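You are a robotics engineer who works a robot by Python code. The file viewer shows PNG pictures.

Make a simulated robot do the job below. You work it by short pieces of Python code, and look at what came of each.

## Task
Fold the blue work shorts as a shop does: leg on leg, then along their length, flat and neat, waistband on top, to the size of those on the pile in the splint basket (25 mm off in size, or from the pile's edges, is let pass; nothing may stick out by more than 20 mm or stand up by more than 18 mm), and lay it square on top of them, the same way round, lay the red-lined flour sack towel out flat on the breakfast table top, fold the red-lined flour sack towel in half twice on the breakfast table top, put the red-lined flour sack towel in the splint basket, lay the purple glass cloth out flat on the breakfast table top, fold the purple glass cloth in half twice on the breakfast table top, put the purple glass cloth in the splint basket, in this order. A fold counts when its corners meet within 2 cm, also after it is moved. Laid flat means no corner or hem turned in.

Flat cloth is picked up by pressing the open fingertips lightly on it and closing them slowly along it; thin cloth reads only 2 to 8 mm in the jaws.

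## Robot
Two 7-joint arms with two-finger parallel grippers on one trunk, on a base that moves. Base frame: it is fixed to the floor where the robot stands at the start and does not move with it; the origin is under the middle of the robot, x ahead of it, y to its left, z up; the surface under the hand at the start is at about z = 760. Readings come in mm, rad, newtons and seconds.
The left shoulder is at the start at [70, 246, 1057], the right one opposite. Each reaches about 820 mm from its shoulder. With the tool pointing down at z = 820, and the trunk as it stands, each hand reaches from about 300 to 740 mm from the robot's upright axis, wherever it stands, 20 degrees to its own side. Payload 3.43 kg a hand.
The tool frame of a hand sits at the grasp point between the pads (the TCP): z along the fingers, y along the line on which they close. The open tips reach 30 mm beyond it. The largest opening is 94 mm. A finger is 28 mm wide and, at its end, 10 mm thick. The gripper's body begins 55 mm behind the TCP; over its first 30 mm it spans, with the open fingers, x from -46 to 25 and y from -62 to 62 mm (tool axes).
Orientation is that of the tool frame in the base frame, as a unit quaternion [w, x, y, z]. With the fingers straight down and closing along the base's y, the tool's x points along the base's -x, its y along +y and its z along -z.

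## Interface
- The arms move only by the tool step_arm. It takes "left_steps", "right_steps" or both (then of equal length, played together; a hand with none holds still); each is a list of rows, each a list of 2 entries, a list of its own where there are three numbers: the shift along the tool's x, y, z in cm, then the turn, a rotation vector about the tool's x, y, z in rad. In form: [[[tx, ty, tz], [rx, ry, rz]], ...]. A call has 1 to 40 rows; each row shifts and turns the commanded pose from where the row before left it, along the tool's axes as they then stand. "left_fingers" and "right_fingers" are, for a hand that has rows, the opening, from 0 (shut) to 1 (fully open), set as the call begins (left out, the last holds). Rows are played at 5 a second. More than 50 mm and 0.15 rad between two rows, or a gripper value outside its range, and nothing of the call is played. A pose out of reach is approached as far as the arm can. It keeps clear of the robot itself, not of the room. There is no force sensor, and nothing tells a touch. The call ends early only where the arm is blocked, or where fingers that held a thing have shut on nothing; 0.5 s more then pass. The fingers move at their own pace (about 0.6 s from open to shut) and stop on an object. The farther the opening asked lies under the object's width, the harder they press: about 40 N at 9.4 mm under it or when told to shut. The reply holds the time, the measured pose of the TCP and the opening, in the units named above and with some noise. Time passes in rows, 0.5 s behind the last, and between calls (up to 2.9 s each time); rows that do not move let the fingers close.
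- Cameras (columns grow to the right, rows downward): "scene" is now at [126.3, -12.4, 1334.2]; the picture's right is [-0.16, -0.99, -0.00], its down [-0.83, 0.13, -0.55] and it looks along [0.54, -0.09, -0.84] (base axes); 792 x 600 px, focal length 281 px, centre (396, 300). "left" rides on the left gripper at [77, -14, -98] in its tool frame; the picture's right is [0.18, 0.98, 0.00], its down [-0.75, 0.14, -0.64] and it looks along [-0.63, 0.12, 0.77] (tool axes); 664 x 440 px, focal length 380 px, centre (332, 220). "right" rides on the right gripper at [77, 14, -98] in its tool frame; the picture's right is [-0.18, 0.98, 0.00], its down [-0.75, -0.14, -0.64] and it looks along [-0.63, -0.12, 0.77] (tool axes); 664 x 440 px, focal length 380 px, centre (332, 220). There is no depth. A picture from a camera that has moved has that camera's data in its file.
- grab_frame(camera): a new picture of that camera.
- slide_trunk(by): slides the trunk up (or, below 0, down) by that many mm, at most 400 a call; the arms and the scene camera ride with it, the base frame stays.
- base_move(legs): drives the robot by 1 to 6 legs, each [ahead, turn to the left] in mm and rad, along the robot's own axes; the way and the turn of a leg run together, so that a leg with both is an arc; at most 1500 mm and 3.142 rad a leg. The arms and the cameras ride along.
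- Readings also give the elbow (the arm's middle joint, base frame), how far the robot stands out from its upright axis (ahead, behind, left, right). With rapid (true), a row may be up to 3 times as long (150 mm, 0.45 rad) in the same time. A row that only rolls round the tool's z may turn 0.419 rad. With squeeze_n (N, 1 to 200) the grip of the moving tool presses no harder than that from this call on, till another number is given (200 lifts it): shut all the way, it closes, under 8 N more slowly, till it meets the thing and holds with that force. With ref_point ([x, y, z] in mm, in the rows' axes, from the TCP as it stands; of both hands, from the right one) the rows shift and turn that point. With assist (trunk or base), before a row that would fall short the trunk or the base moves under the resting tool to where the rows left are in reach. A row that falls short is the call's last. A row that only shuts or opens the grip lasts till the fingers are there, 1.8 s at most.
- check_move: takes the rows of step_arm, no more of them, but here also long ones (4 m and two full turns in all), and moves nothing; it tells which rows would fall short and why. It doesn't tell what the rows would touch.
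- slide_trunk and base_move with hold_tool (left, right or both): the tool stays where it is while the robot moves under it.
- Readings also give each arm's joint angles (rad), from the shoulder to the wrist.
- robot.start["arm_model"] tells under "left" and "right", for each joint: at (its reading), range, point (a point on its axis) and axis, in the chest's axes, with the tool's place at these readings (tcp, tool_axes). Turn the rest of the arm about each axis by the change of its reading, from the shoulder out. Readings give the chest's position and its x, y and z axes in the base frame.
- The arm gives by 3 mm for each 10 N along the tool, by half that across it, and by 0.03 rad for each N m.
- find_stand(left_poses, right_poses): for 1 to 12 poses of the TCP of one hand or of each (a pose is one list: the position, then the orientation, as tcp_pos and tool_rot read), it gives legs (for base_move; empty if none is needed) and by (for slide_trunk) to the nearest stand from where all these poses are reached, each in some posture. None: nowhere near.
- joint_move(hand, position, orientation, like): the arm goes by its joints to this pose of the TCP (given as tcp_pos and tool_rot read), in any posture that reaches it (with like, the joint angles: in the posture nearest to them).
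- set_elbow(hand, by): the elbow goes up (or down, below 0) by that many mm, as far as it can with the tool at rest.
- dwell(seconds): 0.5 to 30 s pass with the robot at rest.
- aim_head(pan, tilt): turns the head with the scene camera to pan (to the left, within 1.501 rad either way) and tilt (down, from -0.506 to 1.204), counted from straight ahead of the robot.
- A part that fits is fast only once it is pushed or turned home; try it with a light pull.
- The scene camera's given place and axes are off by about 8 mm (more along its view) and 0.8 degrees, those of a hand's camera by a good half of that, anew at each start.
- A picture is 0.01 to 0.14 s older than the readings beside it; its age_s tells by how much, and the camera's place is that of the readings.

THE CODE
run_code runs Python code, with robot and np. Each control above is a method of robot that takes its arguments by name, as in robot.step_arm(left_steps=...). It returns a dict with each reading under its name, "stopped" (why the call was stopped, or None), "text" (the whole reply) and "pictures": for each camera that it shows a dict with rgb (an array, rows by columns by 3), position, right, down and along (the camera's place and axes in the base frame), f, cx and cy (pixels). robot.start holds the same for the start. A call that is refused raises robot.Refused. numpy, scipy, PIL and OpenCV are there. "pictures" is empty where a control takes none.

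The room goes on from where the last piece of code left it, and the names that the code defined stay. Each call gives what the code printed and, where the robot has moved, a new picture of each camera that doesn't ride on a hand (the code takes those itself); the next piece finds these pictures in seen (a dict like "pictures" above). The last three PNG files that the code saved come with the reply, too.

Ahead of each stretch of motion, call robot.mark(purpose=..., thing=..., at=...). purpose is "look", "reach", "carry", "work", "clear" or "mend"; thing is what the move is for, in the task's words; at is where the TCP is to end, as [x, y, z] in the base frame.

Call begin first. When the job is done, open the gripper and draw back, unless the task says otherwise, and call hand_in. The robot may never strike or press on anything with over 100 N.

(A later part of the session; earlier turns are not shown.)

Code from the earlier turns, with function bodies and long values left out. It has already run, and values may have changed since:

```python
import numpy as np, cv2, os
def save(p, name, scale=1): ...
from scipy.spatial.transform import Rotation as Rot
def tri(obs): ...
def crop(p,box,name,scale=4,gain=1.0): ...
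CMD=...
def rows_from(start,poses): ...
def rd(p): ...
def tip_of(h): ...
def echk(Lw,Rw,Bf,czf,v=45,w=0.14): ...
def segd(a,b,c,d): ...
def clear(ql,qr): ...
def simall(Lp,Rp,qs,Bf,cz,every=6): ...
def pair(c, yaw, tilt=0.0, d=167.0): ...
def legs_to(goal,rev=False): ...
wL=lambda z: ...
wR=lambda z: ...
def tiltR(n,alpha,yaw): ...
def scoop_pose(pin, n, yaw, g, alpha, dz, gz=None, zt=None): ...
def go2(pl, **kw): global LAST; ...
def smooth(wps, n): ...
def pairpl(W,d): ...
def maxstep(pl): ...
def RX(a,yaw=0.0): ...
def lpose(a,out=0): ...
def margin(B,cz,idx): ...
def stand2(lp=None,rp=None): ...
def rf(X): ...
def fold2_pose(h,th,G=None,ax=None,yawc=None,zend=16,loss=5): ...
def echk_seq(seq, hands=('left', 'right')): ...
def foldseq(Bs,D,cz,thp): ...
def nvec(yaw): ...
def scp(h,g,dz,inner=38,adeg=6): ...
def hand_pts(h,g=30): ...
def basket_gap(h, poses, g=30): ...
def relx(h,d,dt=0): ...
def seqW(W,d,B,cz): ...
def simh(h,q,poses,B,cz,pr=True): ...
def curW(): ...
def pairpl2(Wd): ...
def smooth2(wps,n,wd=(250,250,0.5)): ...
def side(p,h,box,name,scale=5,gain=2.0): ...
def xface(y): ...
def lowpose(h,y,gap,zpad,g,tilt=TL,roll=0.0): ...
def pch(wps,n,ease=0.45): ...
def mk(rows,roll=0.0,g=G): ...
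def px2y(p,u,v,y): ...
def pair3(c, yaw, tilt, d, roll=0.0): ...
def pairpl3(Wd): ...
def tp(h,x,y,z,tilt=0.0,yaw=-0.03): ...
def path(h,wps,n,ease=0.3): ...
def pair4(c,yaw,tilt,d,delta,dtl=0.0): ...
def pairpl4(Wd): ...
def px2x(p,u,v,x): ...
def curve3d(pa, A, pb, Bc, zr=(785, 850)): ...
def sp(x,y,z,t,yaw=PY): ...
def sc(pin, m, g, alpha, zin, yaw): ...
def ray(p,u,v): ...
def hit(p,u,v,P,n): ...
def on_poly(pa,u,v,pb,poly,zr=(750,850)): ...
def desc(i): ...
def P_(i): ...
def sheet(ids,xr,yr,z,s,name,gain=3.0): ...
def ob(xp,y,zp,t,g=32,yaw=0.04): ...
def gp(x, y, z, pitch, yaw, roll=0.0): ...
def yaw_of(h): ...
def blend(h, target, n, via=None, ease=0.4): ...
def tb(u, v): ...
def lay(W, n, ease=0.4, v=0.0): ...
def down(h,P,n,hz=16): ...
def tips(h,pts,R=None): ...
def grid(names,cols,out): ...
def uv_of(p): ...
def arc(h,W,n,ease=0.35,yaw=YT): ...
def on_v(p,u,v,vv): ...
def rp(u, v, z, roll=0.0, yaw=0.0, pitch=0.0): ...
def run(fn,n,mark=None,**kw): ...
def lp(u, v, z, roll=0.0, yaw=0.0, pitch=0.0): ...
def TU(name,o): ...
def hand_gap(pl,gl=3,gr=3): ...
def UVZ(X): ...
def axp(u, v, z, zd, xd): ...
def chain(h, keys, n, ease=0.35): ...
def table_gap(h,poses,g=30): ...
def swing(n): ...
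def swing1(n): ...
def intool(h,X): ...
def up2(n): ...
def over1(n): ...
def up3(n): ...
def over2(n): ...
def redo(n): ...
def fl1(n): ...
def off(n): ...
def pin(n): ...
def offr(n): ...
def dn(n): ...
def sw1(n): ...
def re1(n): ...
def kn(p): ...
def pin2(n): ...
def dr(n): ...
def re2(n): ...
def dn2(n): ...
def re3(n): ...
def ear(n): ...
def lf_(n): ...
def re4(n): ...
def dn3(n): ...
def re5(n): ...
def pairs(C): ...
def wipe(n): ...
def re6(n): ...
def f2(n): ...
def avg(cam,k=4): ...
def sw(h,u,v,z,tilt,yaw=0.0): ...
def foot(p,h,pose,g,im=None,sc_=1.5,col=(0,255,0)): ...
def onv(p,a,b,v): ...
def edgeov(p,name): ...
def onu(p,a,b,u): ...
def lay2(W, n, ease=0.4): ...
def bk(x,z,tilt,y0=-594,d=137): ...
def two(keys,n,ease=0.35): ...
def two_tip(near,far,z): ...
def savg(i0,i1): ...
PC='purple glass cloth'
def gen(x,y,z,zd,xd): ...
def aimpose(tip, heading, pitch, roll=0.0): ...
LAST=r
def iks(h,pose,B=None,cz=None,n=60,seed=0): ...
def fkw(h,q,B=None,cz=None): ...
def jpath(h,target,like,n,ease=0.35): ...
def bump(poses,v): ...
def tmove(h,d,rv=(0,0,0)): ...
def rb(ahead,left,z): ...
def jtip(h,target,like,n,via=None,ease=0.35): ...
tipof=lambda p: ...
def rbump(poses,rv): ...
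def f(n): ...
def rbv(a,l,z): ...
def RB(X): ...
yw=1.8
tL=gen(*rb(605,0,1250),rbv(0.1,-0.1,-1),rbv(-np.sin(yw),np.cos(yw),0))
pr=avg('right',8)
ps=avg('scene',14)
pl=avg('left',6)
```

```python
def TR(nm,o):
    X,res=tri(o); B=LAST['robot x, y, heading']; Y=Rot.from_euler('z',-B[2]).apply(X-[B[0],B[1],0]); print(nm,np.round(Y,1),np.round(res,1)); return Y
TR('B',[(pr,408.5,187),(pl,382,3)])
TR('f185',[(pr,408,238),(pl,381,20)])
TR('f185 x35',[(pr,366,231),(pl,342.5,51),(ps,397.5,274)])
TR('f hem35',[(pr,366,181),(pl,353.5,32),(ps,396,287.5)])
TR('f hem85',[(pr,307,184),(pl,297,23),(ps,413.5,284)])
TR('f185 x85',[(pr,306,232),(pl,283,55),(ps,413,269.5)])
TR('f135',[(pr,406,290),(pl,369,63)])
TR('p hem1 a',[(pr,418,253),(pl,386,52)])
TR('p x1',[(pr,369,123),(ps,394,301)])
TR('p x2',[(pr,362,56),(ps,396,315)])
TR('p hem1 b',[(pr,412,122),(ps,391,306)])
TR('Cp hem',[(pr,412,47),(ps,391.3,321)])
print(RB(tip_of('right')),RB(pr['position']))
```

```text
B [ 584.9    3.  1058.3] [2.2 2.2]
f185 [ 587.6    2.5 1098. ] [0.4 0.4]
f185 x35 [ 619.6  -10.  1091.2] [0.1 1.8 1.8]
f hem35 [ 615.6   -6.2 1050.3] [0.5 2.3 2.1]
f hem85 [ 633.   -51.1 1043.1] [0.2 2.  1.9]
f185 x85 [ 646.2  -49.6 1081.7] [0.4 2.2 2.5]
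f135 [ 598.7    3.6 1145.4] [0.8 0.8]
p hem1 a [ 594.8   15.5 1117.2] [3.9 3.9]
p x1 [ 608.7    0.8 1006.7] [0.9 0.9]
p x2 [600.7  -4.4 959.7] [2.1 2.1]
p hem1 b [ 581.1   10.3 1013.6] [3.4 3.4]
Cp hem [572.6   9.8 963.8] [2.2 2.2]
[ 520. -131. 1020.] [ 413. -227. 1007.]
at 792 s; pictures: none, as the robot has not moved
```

```python
Bh=LAST['robot x, y, heading'][2]
hd=-0.1
pre=aimpose(rb(545,-38,1030),Bh+hd,0.0); p1=aimpose(rb(600,-42,1028),Bh+hd,0.0); p2=aimpose(rb(603,-2,1028),Bh+hd,0.0); p3=aimpose(rb(606,-2,1070),Bh+hd,0.0)
fin=tp('right',*rb(560,-120,1150),-0.8,Bh); mid=aimpose(rb(590,-70,1090),Bh+0.35,0.3)
for q,e,m in iks('right',pre,n=70)[:8]:
    P=jtip('right',pre,q,16,via=[(0.5,*rb(500,-90,1025))])
    t=robot.check_move(right_steps=rows_from(CMD['right'],P+[p1,p2,p3,mid,fin]))['text']
    print(np.round(q,2),RB(e),round(m,2),round(sum(np.linalg.norm(x[1]) for x in rows_from(CMD['right'],P)),2),t[:140])
```

```text
[ 1.19  0.4   1.25  1.91 -2.84 -2.16  2.63] [ 325. -333. 1142.] 0.02 1.74 every row is in reach
[ 0.44  0.37  1.97  1.91 -1.45  1.59 -2.2 ] [ 199. -326. 1005.] 0.6 2.02 every row is in reach
[ 1.37  0.33  1.08  1.91 -1.1   2.26 -1.93] [ 344. -314. 1183.] 0.6 2.05 every row is in reach
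[ 1.79 -0.02  0.69  1.91 -0.58  2.28 -1.45] [ 357. -220. 1295.] 0.38 2.16 every row is in reach
[ 2.   -0.33  0.51  1.91 -0.13  2.07 -1.03] [ 325. -139. 1342.] 0.07 2.39 every row is in reach
[ 1.95 -0.24  0.55  1.91 -1.91 -2.14 -2.8 ] [ 337. -161. 1333.] 0.16 5.76 right hand would fall short: row 19, 20, 21 (row 19: the arm would meet the robot's body; short by 16.0 mm and 0.0 rad; another posture of t
[ 0.    0.08  2.37  1.91  2.15 -1.08  1.5 ] [  92. -248.  963.] 0.19 5.97 right hand would fall short: row 20, 21 (row 20: joint 3, 5 at its end (1 is at the shoulder); short by 41.0 mm and 0.262 rad; another postu
[ 0.65  0.43  1.77  1.91  2.84 -1.77  2.08] [ 240. -341. 1037.] 0.02 5.99 right hand would fall short: row 20, 21 (row 20: joint 3, 5 at its end (1 is at the shoulder); short by 41.0 mm and 0.262 rad; another postu
at 792 s; pictures: scene
```

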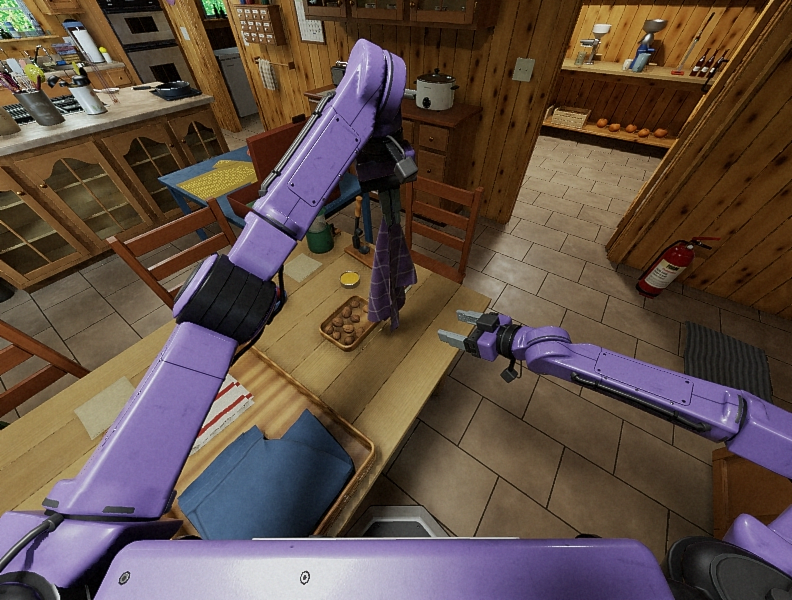

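```python
pre=aimpose(rb(555,-38,1028),Bh+hd,0.0)
def f(n): return {'right':jtip('right',pre,[1.37,0.33,1.08,1.91,-1.1,2.26,-1.93],n,via=[(0.5,*rb(510,-85,1025))])}
r=run(f,15,('reach',PC,'right'),rf=0.5)
pr=avg('right',6); ps=avg('scene',10); crop(pr,(200,40,520,300),'a.png',3,2.2); crop(ps,(360,230,450,345),'b.png',9,2.0)
```

```text
16 rows {'right': (10.9, 0.14)}
t 796.6 stopped None base [106.3, -591.7, -0.898] chest z 1252
 left [  483.6 -1061.9  1280. ] err [-0.2 -1.2  0.3] rot err 0.005 w 6.5 j [ 1.67 -0.1   2.33  0.75 -0.07  2.66  3.  ] elbow [479.0, -745.0, 1302.0]
 right [  406.7 -1023.   1027.7] err [-0.3  0.6 -0.3] rot err 0.001 w 46.6 j [ 0.85  0.45  1.59  1.88 -1.31  1.88 -2.1 ] elbow [9.0, -1020.0, 1072.0]
at 797 s; pictures: scene, a.png, b.png
```

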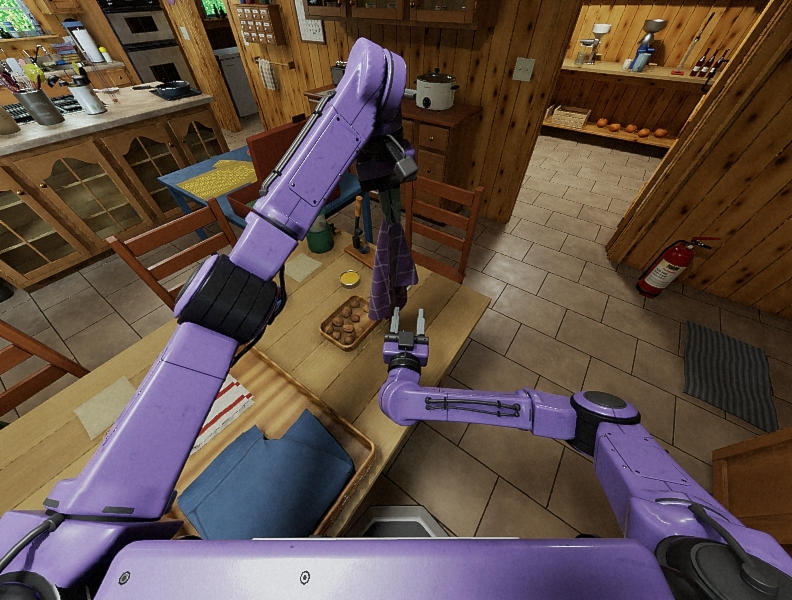

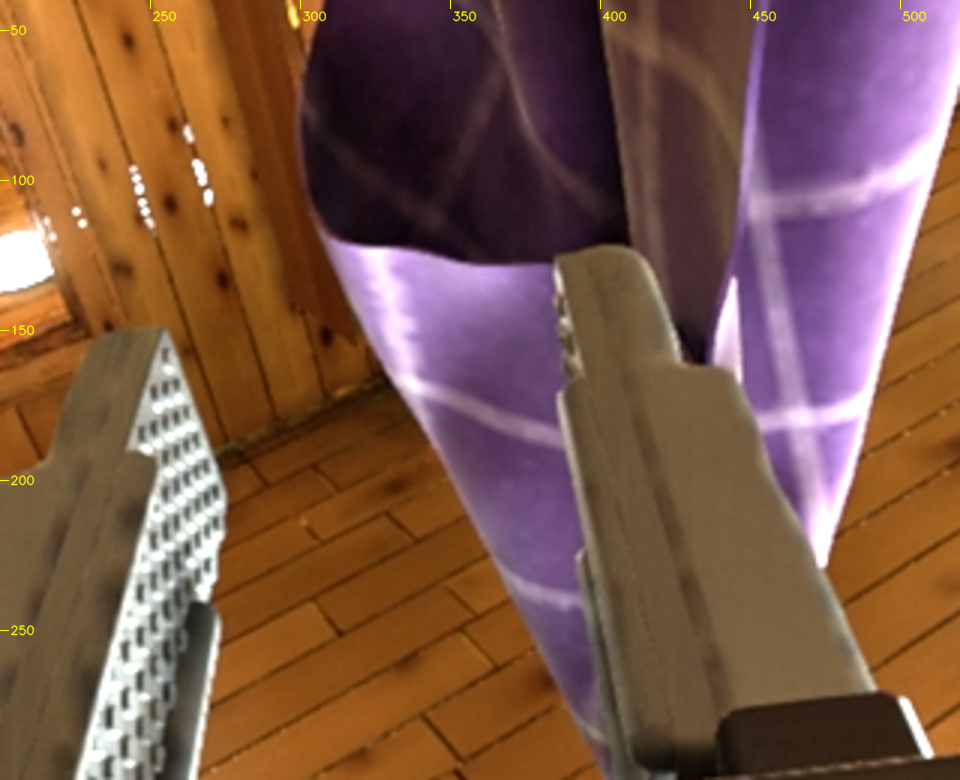

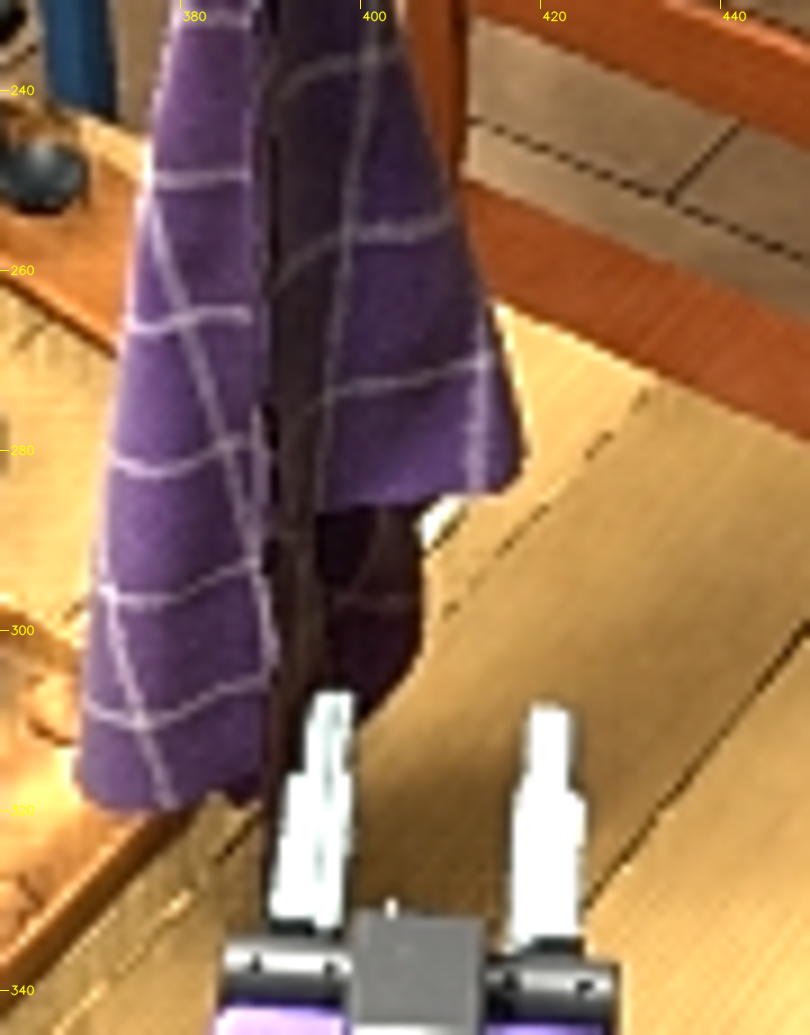

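```python
K=[(0.5,aimpose(rb(598,-38,1029),Bh+hd,0.0)),(1,aimpose(rb(601,-6,1030),Bh+hd,0.0))]
r=run(lambda n:{'right':chain('right',K,n)},9,('reach',PC,'right'))
```

```text
9 rows {'right': (11.3, 0.0)}
t 798.9 stopped None base [106.3, -591.7, -0.898] chest z 1253
 left [  483.6 -1061.8  1280.1] err [-0.2 -1.1  0.4] rot err 0.005 w 6.5 j [ 1.67 -0.1   2.33  0.75 -0.07  2.66  3.  ] elbow [480.0, -744.0, 1302.0]
 right [  459.3 -1040.6  1030.4] err [-0.5 -0.3  0.4] rot err 0.002 w 46.6 j [ 0.91  0.31  1.61  1.68 -1.2   1.78 -2.03] elbow [50.0, -1013.0, 1080.0]
at 799 s; pictures: scene
```

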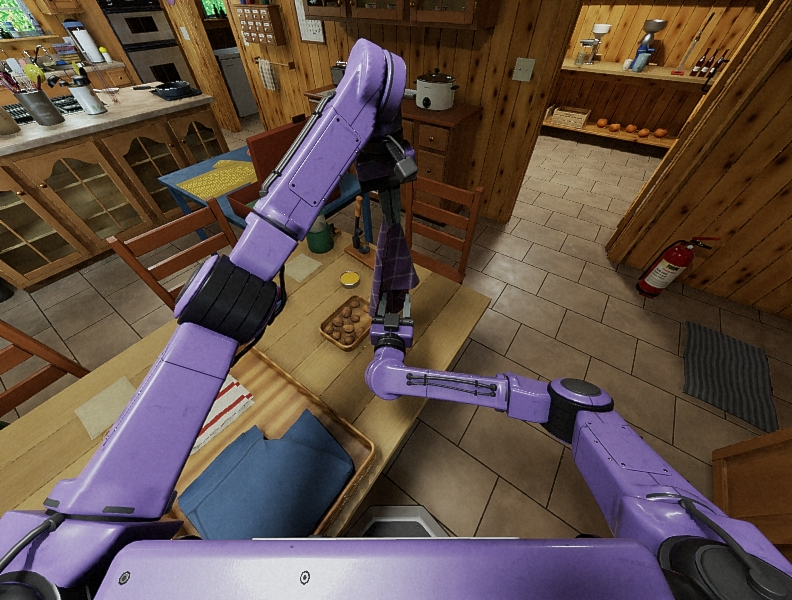

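```python
pr=avg('right',6); ps=avg('scene',10); pl=avg('left',4); crop(pr,(200,40,520,300),'a.png',3,2.2); crop(ps,(350,230,440,345),'b.png',9,2.0); crop(pl,(260,0,460,170),'c.png',5,1.8)
```

```text
at 800 s; pictures: a.png, b.png, c.png
```

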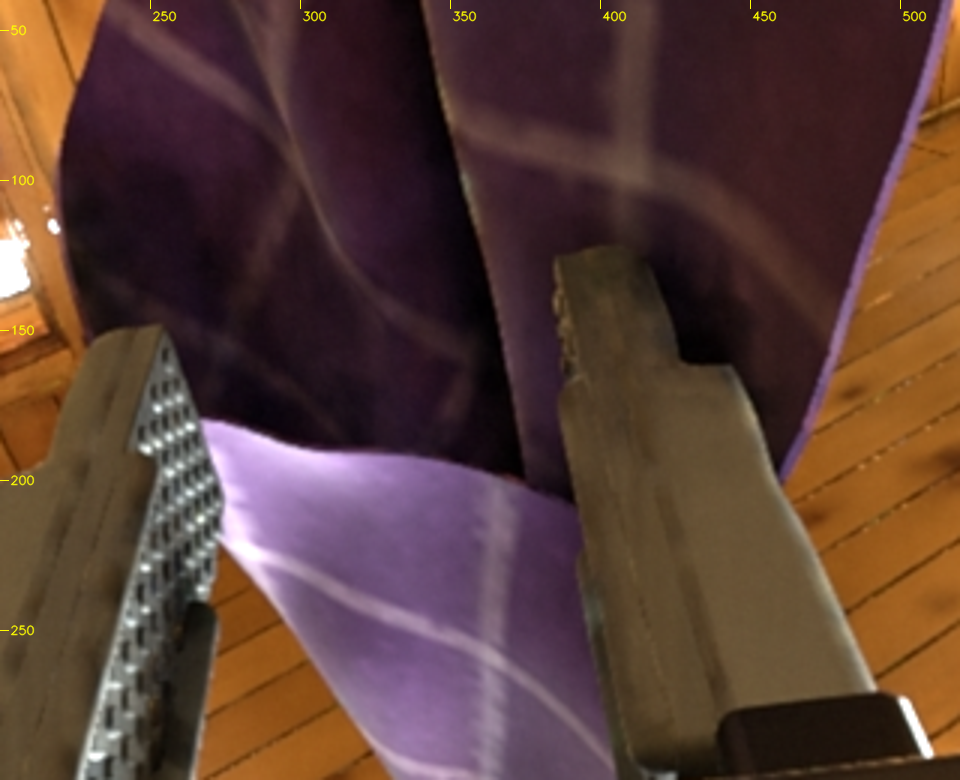

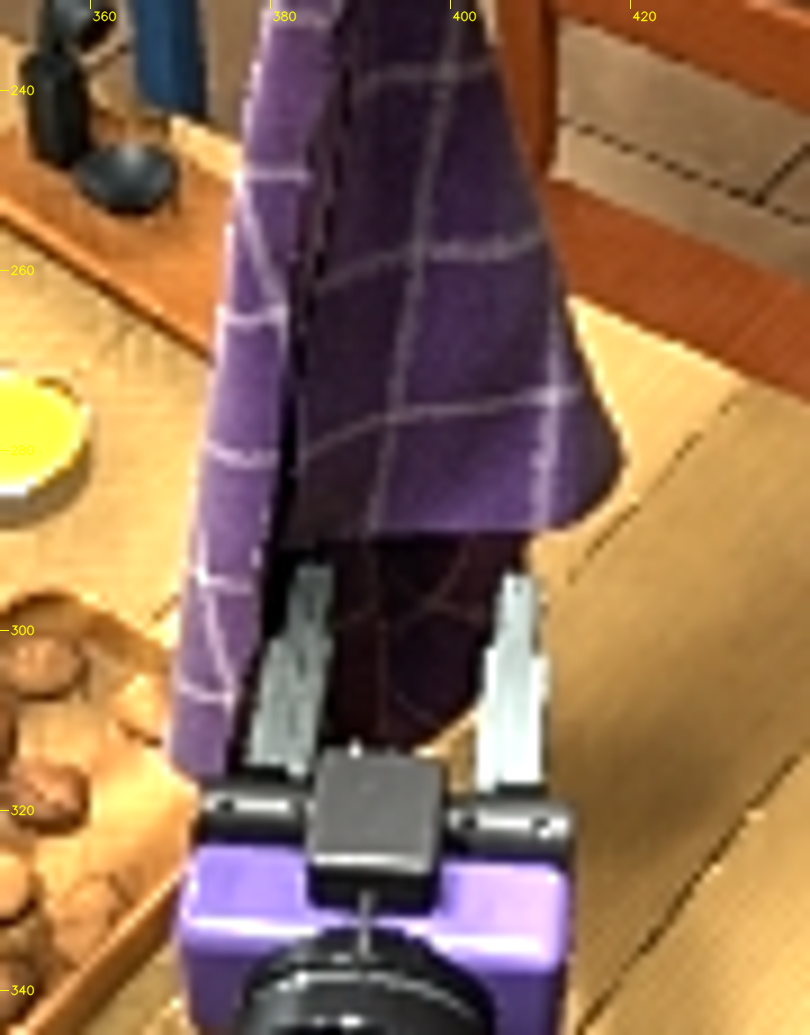

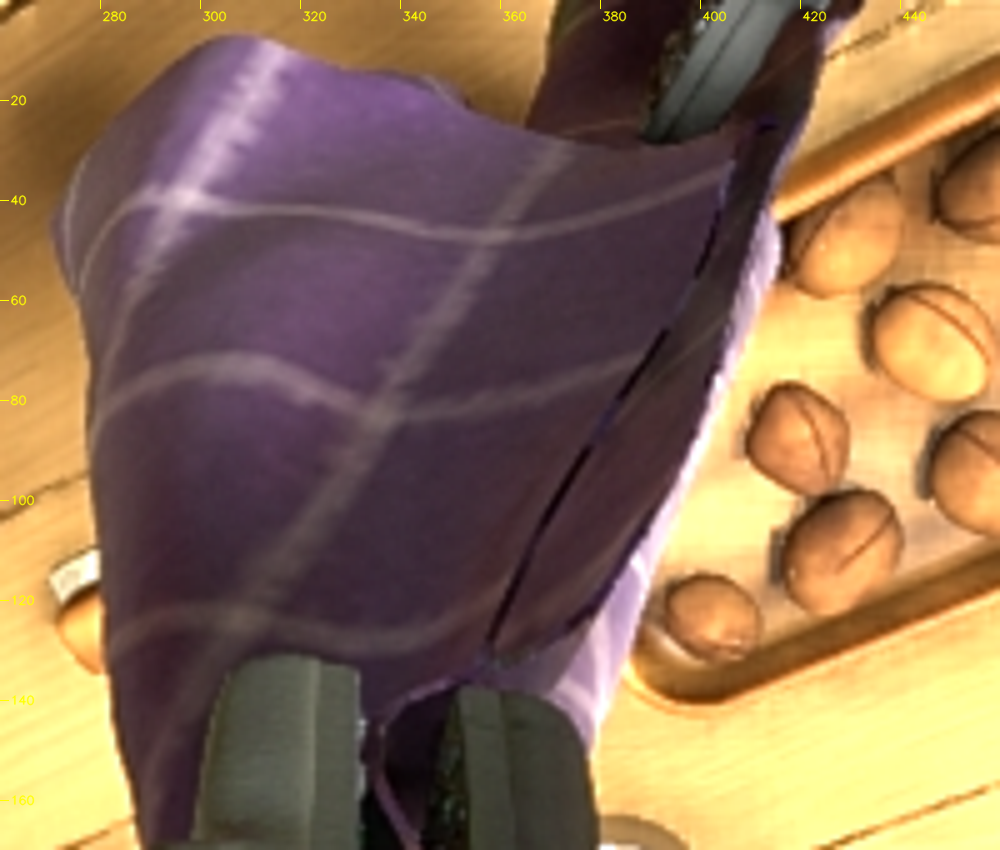

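```python
def quatpath(R0,poses):
    q=R0.as_quat()
    for p in poses:
        r_=p[1].as_quat(); q=r_ if r_@q>0 else -r_
    return q
for nm,tL in (('hang',gen(*rb(560,150,1200),rbv(0.25,-0.8,-0.5),rbv(-0.7,0,0.7))),('lay',gen(*rb(400,150,880),rbv(0.0,-0.75,-0.66),rbv(-1,0,0))),('lay yaw',gen(*rb(400,150,880),rbv(0.3,-0.7,-0.66),rbv(-1,0.4,0)))):
    print(nm,robot.check_move(left_steps=rows_from(CMD['left'],blend('left',tL,20)))['text'][:200])
    q0=quatpath(CMD['left'][1],blend('left',tL,20))
    for q,e,m in iks('left',tL,n=90):
        same=quatpath(CMD['left'][1],jpath('left',tL,q,30))@q0>0
        if same: print('  ',np.round(q,2),RB(e),round(m,2))
```

```text
hang left hand would fall short: row 6, 7, 8, 9, 10, 11, 12, 13, 14, 15, 16, 17, 18, 19 (row 6: joint 3, 6, 7 at its end (1 is at the shoulder); short by 9.0 mm and 0.07 rad; another posture of the arm rea
   [-1.13  2.02 -1.94  1.75 -0.32 -0.97  1.47] [ 211.  495. 1308.] 0.02
   [-0.73  2.17 -2.47  1.75  0.07 -0.87  1.15] [ 206.  475. 1372.] 0.1
   [ 2.66  0.6   0.2   1.75 -2.84  0.96 -2.97] [ 208.  404. 1455.] 0.02
   [-0.73  2.17 -2.47  1.75  2.76  0.87 -2.45] [ 206.  474. 1372.] 0.1
lay left hand would fall short: row 8, 9, 10, 11, 12, 13, 14, 15, 16, 17, 18, 19, 20 (row 8: joint 3, 7 at its end (1 is at the shoulder); short by 29.0 mm and 0.07 rad; another posture of the arm reaches
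   [1.62 1.12 0.81 1.92 2.41 0.6  2.85] [ 217.  497. 1240.] 0.15
   [1.84 0.97 0.51 1.92 2.84 0.53 2.56] [ 245.  477. 1275.] 0.02
lay yaw left hand would fall short: row 8, 9, 10, 11, 12, 13, 14, 15, 16, 17, 18, 19, 20 (row 8: joint 3, 7 at its end (1 is at the shoulder); short by 29.0 mm and 0.07 rad; another posture of the arm reaches
   [1.69 1.21 0.66 2.14 2.17 0.09 2.96] [ 190.  511. 1244.] 0.04
   [ 2.83  2.33 -0.19  2.14  1.    1.07  2.98] [  35.  453. 1051.] 0.02
   [1.78 1.17 0.55 2.14 2.84 0.06 2.34] [ 201.  506. 1255.] 0.02
at 800 s; pictures: scene
```

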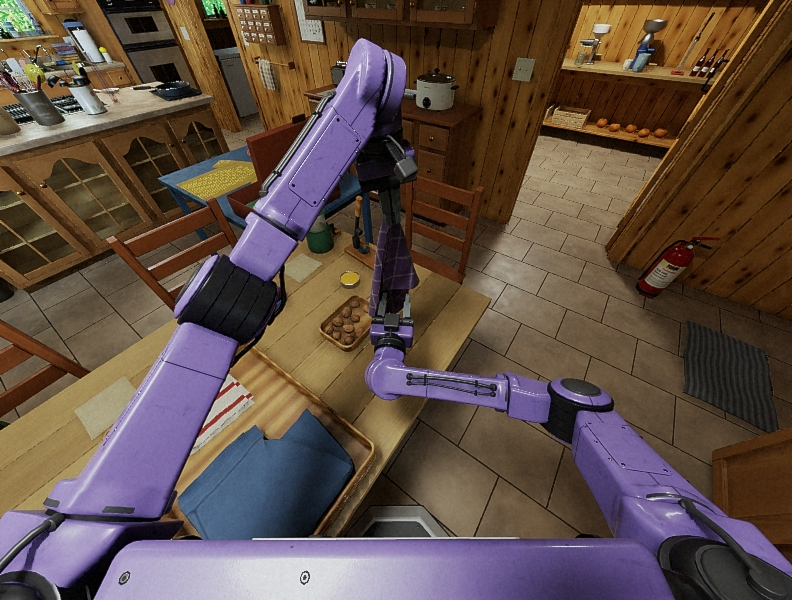

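```python
def hang(tip,h,lean):
    # camera toward heading h when lean=0; lean tips the tool toward h
    e=rbv(np.cos(h),np.sin(h),0); return gen(*tip,e*np.sin(lean)+np.array([0,0,-np.cos(lean)]),e*np.cos(lean)+np.array([0,0,np.sin(lean)]))
tL=hang(rb(610,70,1245),0.55,1.25); tM=hang(rb(600,50,1248),1.7,0.45)
tR=aimpose(rb(490,-85,1025),Bh+0.55,0.3)
def f(n): return {'left':chain('left',[(0.12,CMD['left']),(0.55,tM),(1,tL)],n),'right':blend('right',tR,n,via=[(0.25,*rb(545,-35,1028),0.05)])}
pl_=f(26); print(hand_gap(pl_,7,47).min(),maxstep(pl_))
print(robot.check_move(**{h+'_steps':rows_from(CMD[h],pl_[h]) for h in pl_})['text'][:500])
```

```text
184.0 {'left': (np.float64(5.3), np.float64(0.189)), 'right': (np.float64(9.5), np.float64(0.048))}
left hand would fall short: row 7, 8, 9, 10, 11, 12, 13, 14, 15, 16, 17, 18, 19, 20, 21 (row 7: the arm is stretched; short by 2.0 mm and 0.087 rad; another posture of the arm reaches the last pose; with assist the robot looks for a place from which the rows are in reach)
at 800 s; pictures: scene
```

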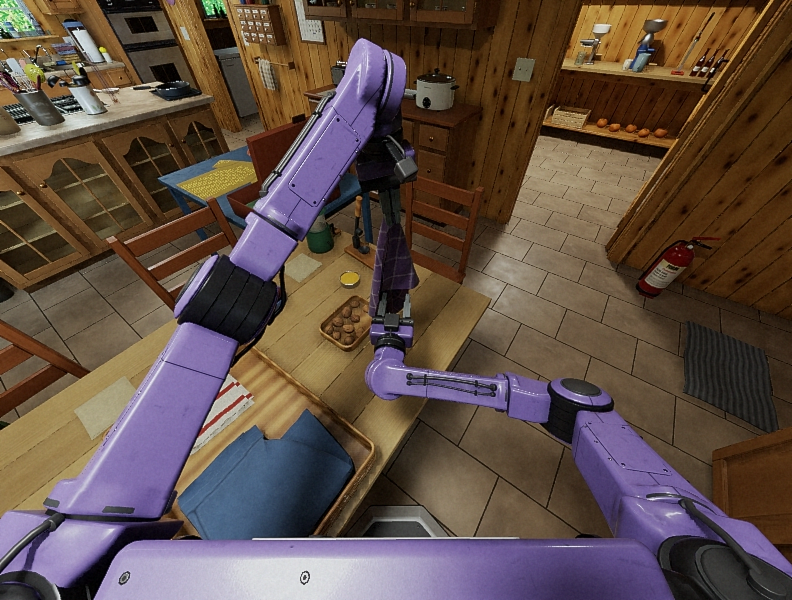

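```python
tL=hang(rb(610,80,1245),0.5,1.25); tM=hang(rb(590,70,1245),1.5,0.15)
def f(n): return {'left':chain('left',[(0.1,CMD['left']),(0.52,tM),(1,tL)],n,0.2),'right':blend('right',tR,n,via=[(0.22,*rb(545,-35,1028),0.05)])}
r=run(f,26,('carry',PC,'left'))
```

```text
35 rows {'left': (6.9, 0.144), 'right': (7.8, 0.034)}
t 807.2 stopped None base [106.3, -591.7, -0.898] chest z 1252
 left [  522.7 -1008.2  1255.3] err [-0.1 -0.3  0.8] rot err 0.008 w 6.5 j [2.07 0.25 1.25 1.73 0.09 2.17 1.12] elbow [539.0, -664.0, 1382.0]
 right [  317.9 -1018.2  1035. ] err [-0.3 -0.   1.1] rot err 0.004 w 46.6 j [ 1.07  1.15  1.48  2.36 -0.55  0.82 -1.78] elbow [-162.0, -1053.0, 1181.0]
at 808 s; pictures: scene
```

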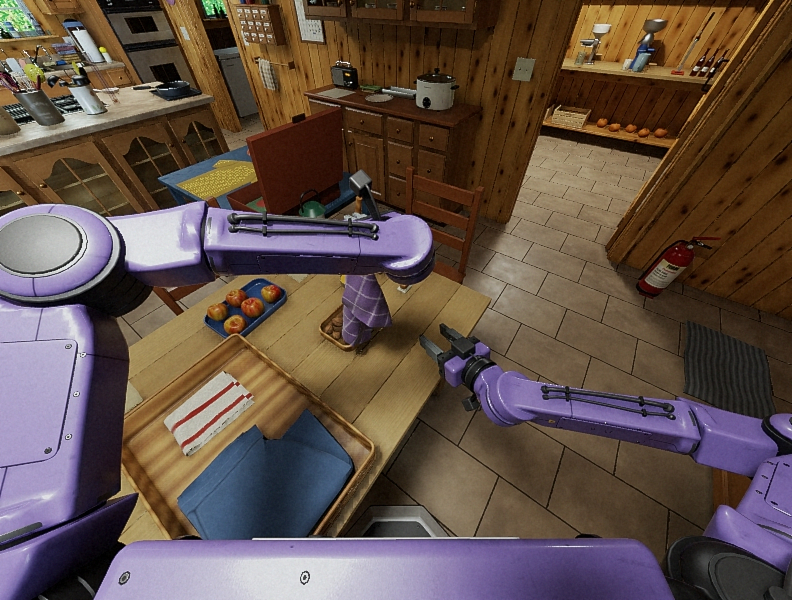

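```python
ps=avg('scene',8); pl=avg('left',3); pr=avg('right',4); save(pl,'l.png',1.4); crop(pr,(0,0,664,300),'r.png',2,1.8); crop(ps,(300,180,460,360),'a.png',6,1.5)
```

```text
at 809 s; pictures: l.png, r.png, a.png
```

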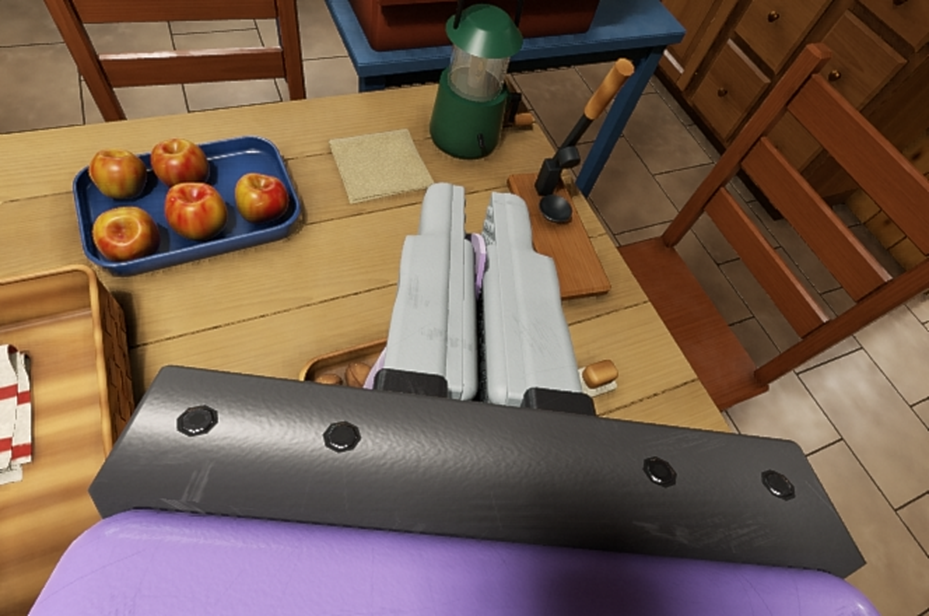

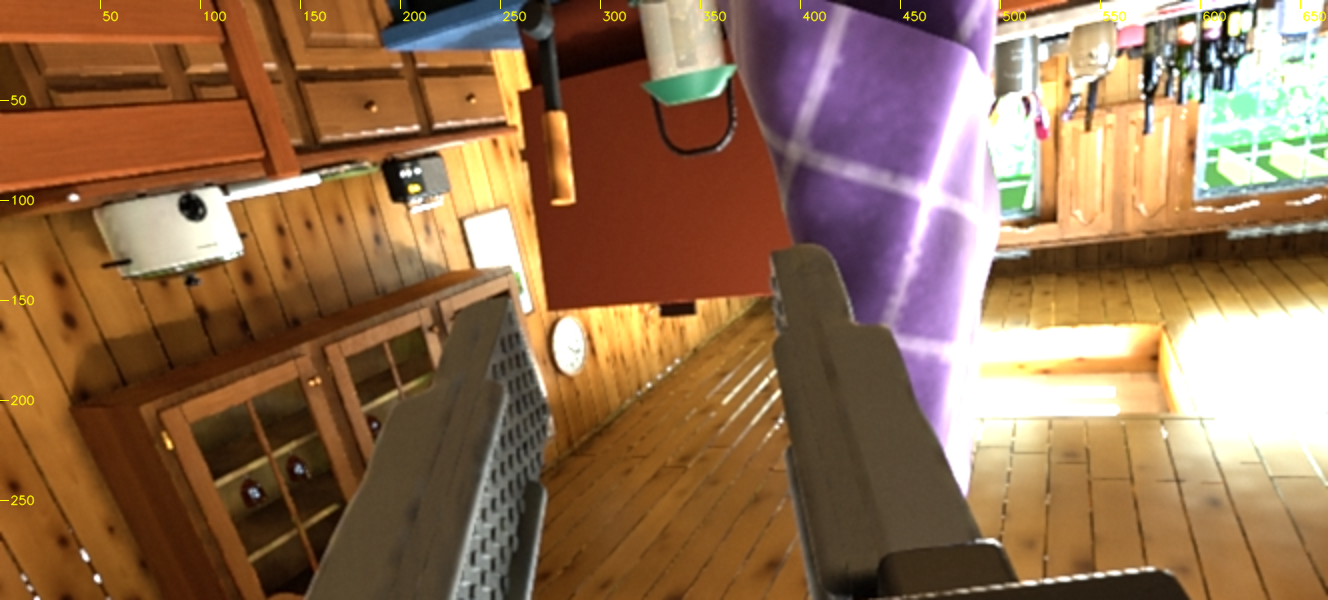

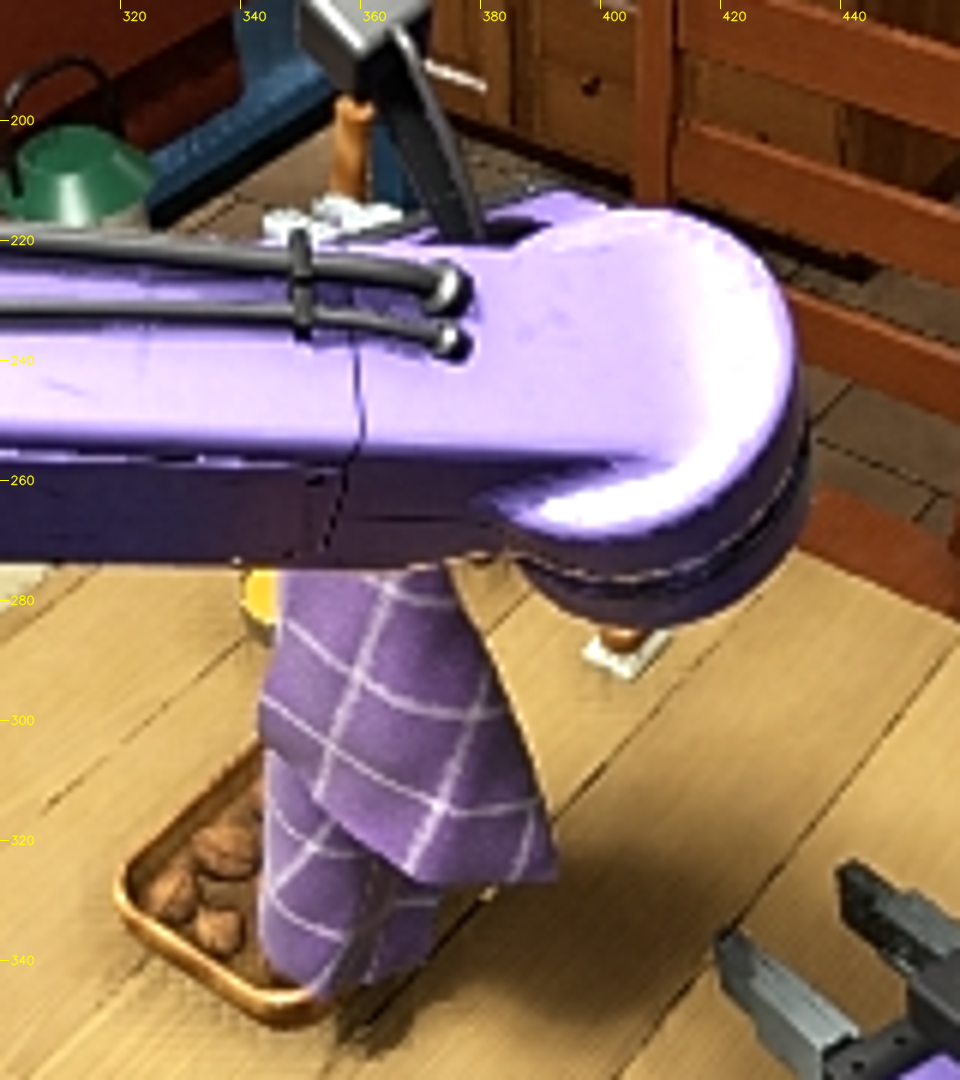

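```python
tL=hang(rb(585,70,1265),-1.5,0.12)
tR=aimpose(rb(505,-65,975),Bh+0.85,0.3)
def f(n): return {'left':blend('left',tL,n,ease=0.3),'right':blend('right',tR,n)}
pl_=f(20); print(hand_gap(pl_,7,47).min(),table_gap('right',pl_['right'],47),basket_gap('right',pl_['right'],47))
r=run(f,19,('reach',PC,'right'))
```

```text
186.0 172.6 (np.float64(200.7), np.float64(911.5))
19 rows {'left': (3.1, 0.135), 'right': (3.6, 0.019)}
t 813.0 stopped None base [106.3, -591.7, -0.898] chest z 1253
 left [  527.6 -1003.9  1295.8] err [-0.6 -0.7  1. ] rot err 0.006 w 6.5 j [ 2.09  0.23  1.38  0.94  1.36  2.15 -1.52] elbow [531.0, -666.0, 1391.0]
 right [  340.5 -1026.3   985.3] err [-1.  -0.5  1.4] rot err 0.004 w 46.6 j [ 0.98  1.1   1.54  2.1  -0.68  0.26 -1.48] elbow [-152.0, -1052.0, 1164.0]
at 813 s; pictures: scene
```

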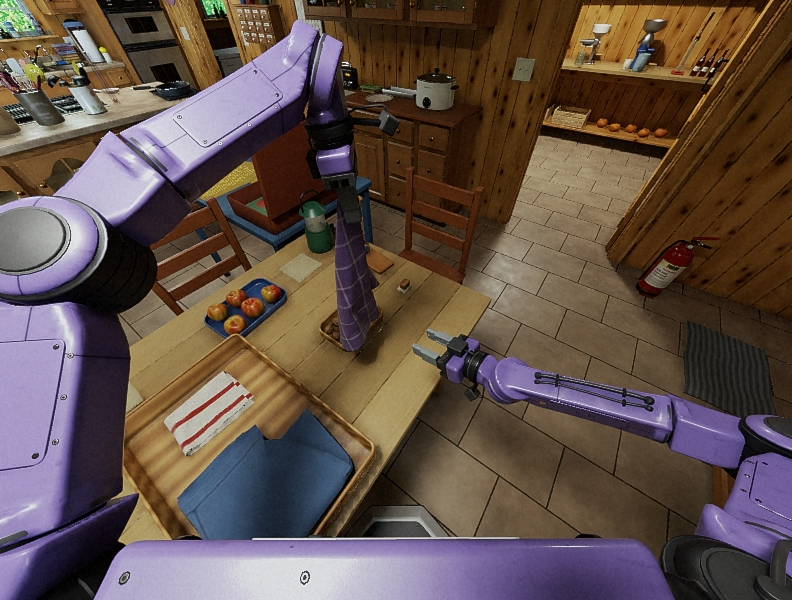

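```python
ps=avg('scene',8); pl=avg('left',3); pr=avg('right',4); save(pl,'l.png',1.4); crop(pr,(0,0,664,300),'r.png',2,1.8); crop(ps,(300,180,460,370),'a.png',6,1.5)
```

```text
at 817 s; pictures: l.png, r.png, a.png
```

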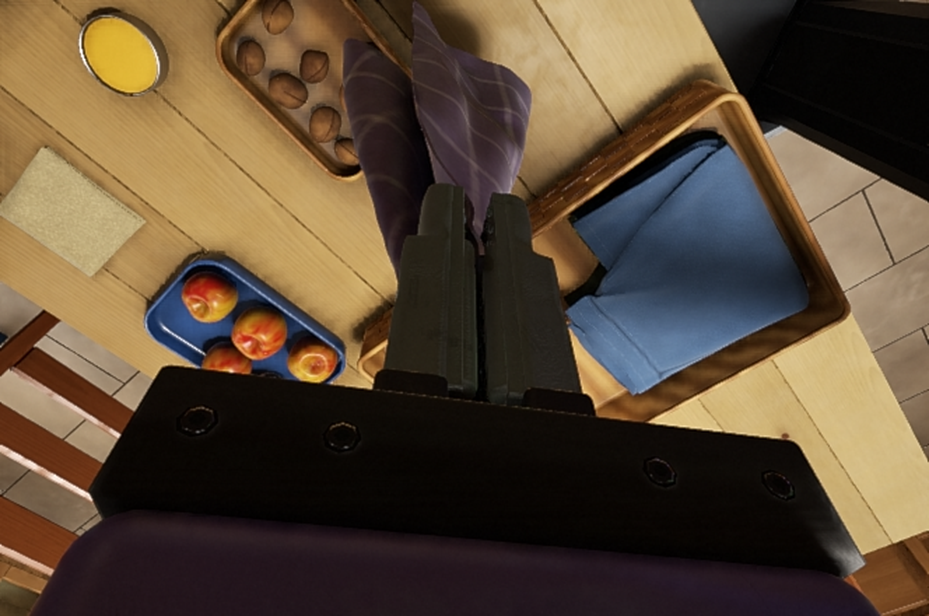

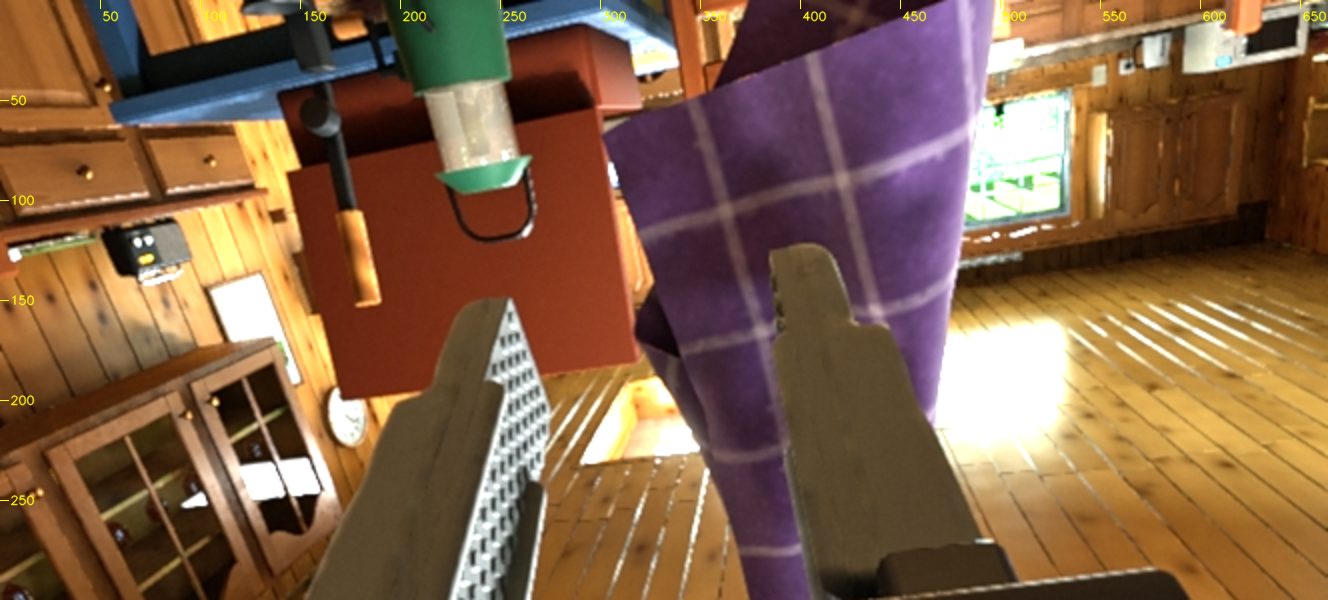

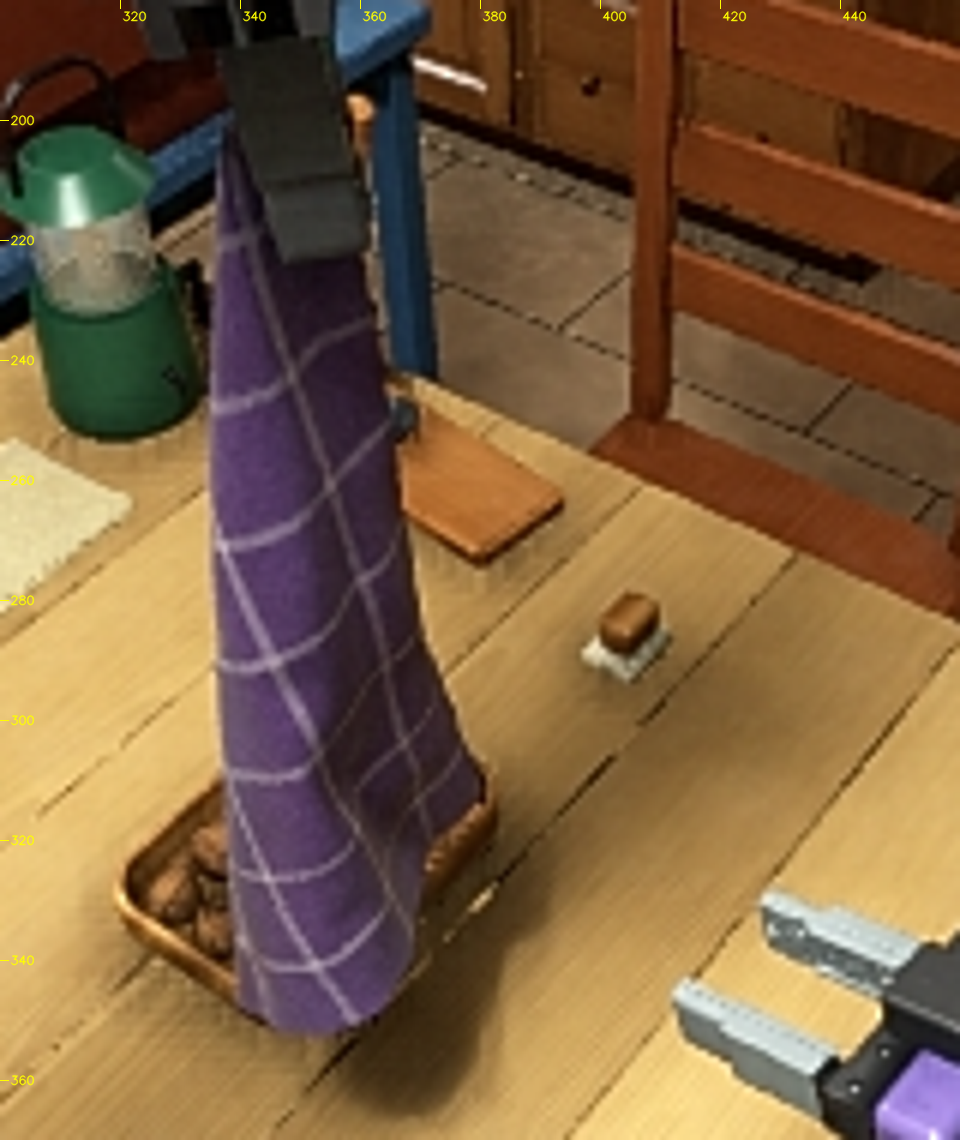

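```python
pr=avg('right',6); ps=avg('scene',10)
Cp=TR('C',[(pr,302,66),(ps,380,312)])
a1=TR('hem1 35',[(pr,320,118),(ps,373.5,297)])
a2=TR('hem1 85',[(pr,340,175),(ps,370,285)])
b1=TR('bot 35',[(pr,347,50),(ps,371,319)])
x1=TR('x',[(pr,363,105),(ps,367.5,304)])
b2=TR('bot 85',[(pr,405,28),(ps,368,337)])
print(RB(tip_of('left')),np.linalg.norm(Cp-RB(tip_of('left'))))
crop(ps,(335,255,400,355),'b.png',10,1.8)
```

```text
C [627.6  42.5 937.4] [1.3 1.3]
hem1 35 [643.1  60.9 980.6] [1.9 1.9]
hem1 85 [ 638.2   66.7 1032.4] [2.5 2.5]
bot 35 [605.3  67.8 933.1] [0.3 0.3]
x [615.1  78.6 978.1] [6.5 6.5]
bot 85 [553.2  71.8 926.5] [3.5 3.5]
[ 585.   70. 1265.] 331.46088839568523
at 817 s; pictures: b.png
```

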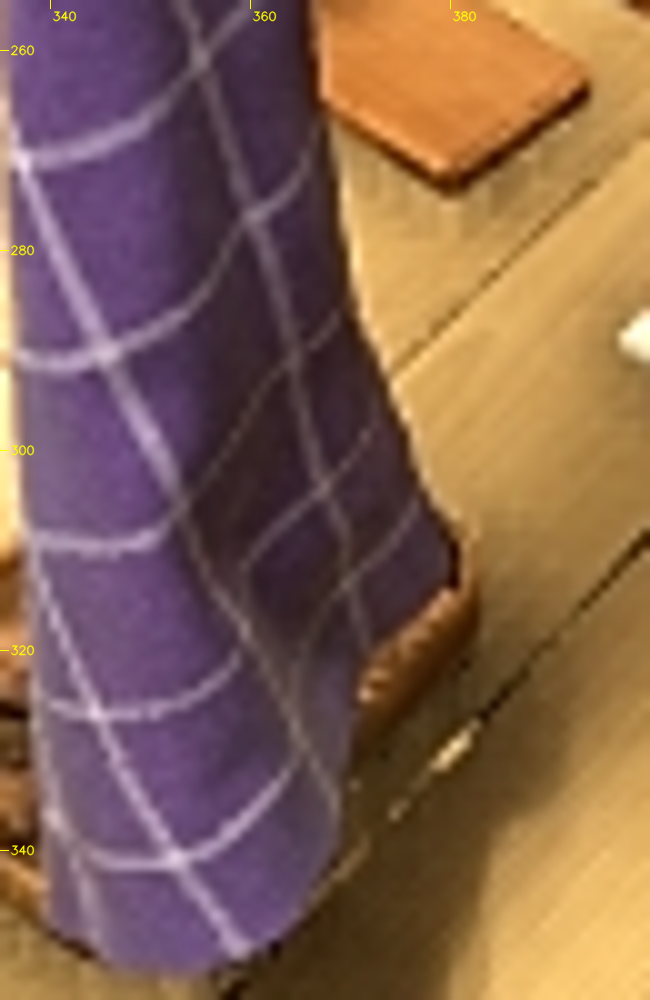

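```python
tL=hang(rb(570,75,1275),-2.35,0.1)
tR=aimpose(rb(560,-55,968),Bh+1.3,0.1)
def f(n): return {'left':blend('left',tL,n),'right':blend('right',tR,n)}
r=run(f,10,('reach',PC,'right'),rf=0.45)
```

```text
10 rows {'left': (2.0, 0.104), 'right': (8.2, 0.06)}
t 819.7 stopped None base [106.3, -591.7, -0.898] chest z 1253
 left [ 522.4 -991.9 1305.4] err [-0.7 -0.8  0.5] rot err 0.003 w 6.5 j [ 2.15  0.18  1.27  0.87  1.4   2.28 -2.48] elbow [516.0, -672.0, 1404.0]
 right [  384.2 -1075.3   972.1] err [-0.6  0.4  1.1] rot err 0.004 w 42.5 j [ 0.58  0.72  2.22  1.46 -0.4  -0.86 -1.5 ] elbow [-89.0, -1018.0, 1068.0]
at 820 s; pictures: scene
```

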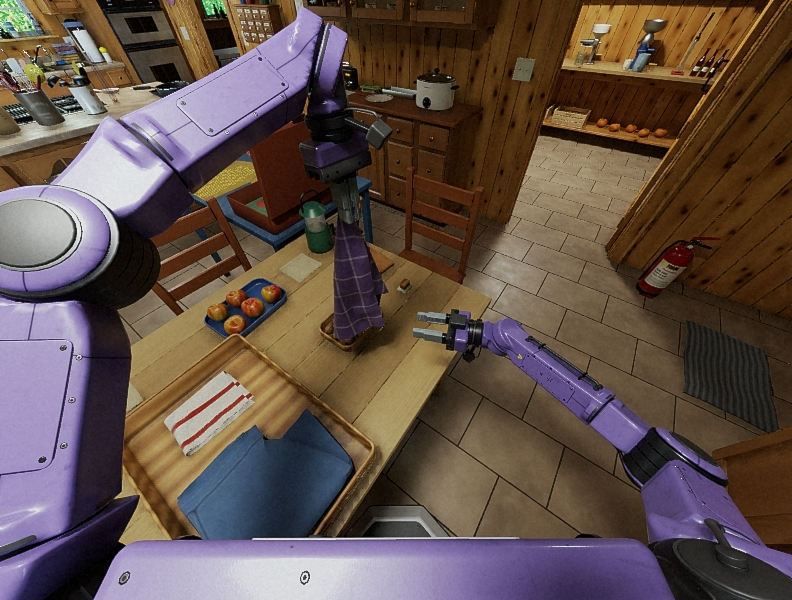

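```python
ps=avg('scene',10); pl=avg('left',3); pr=avg('right',6); save(pl,'l.png',1.4); crop(pr,(200,0,520,260),'r.png',3,2.0); crop(ps,(330,260,440,370),'a.png',9,1.7)
```

```text
at 821 s; pictures: l.png, r.png, a.png
```

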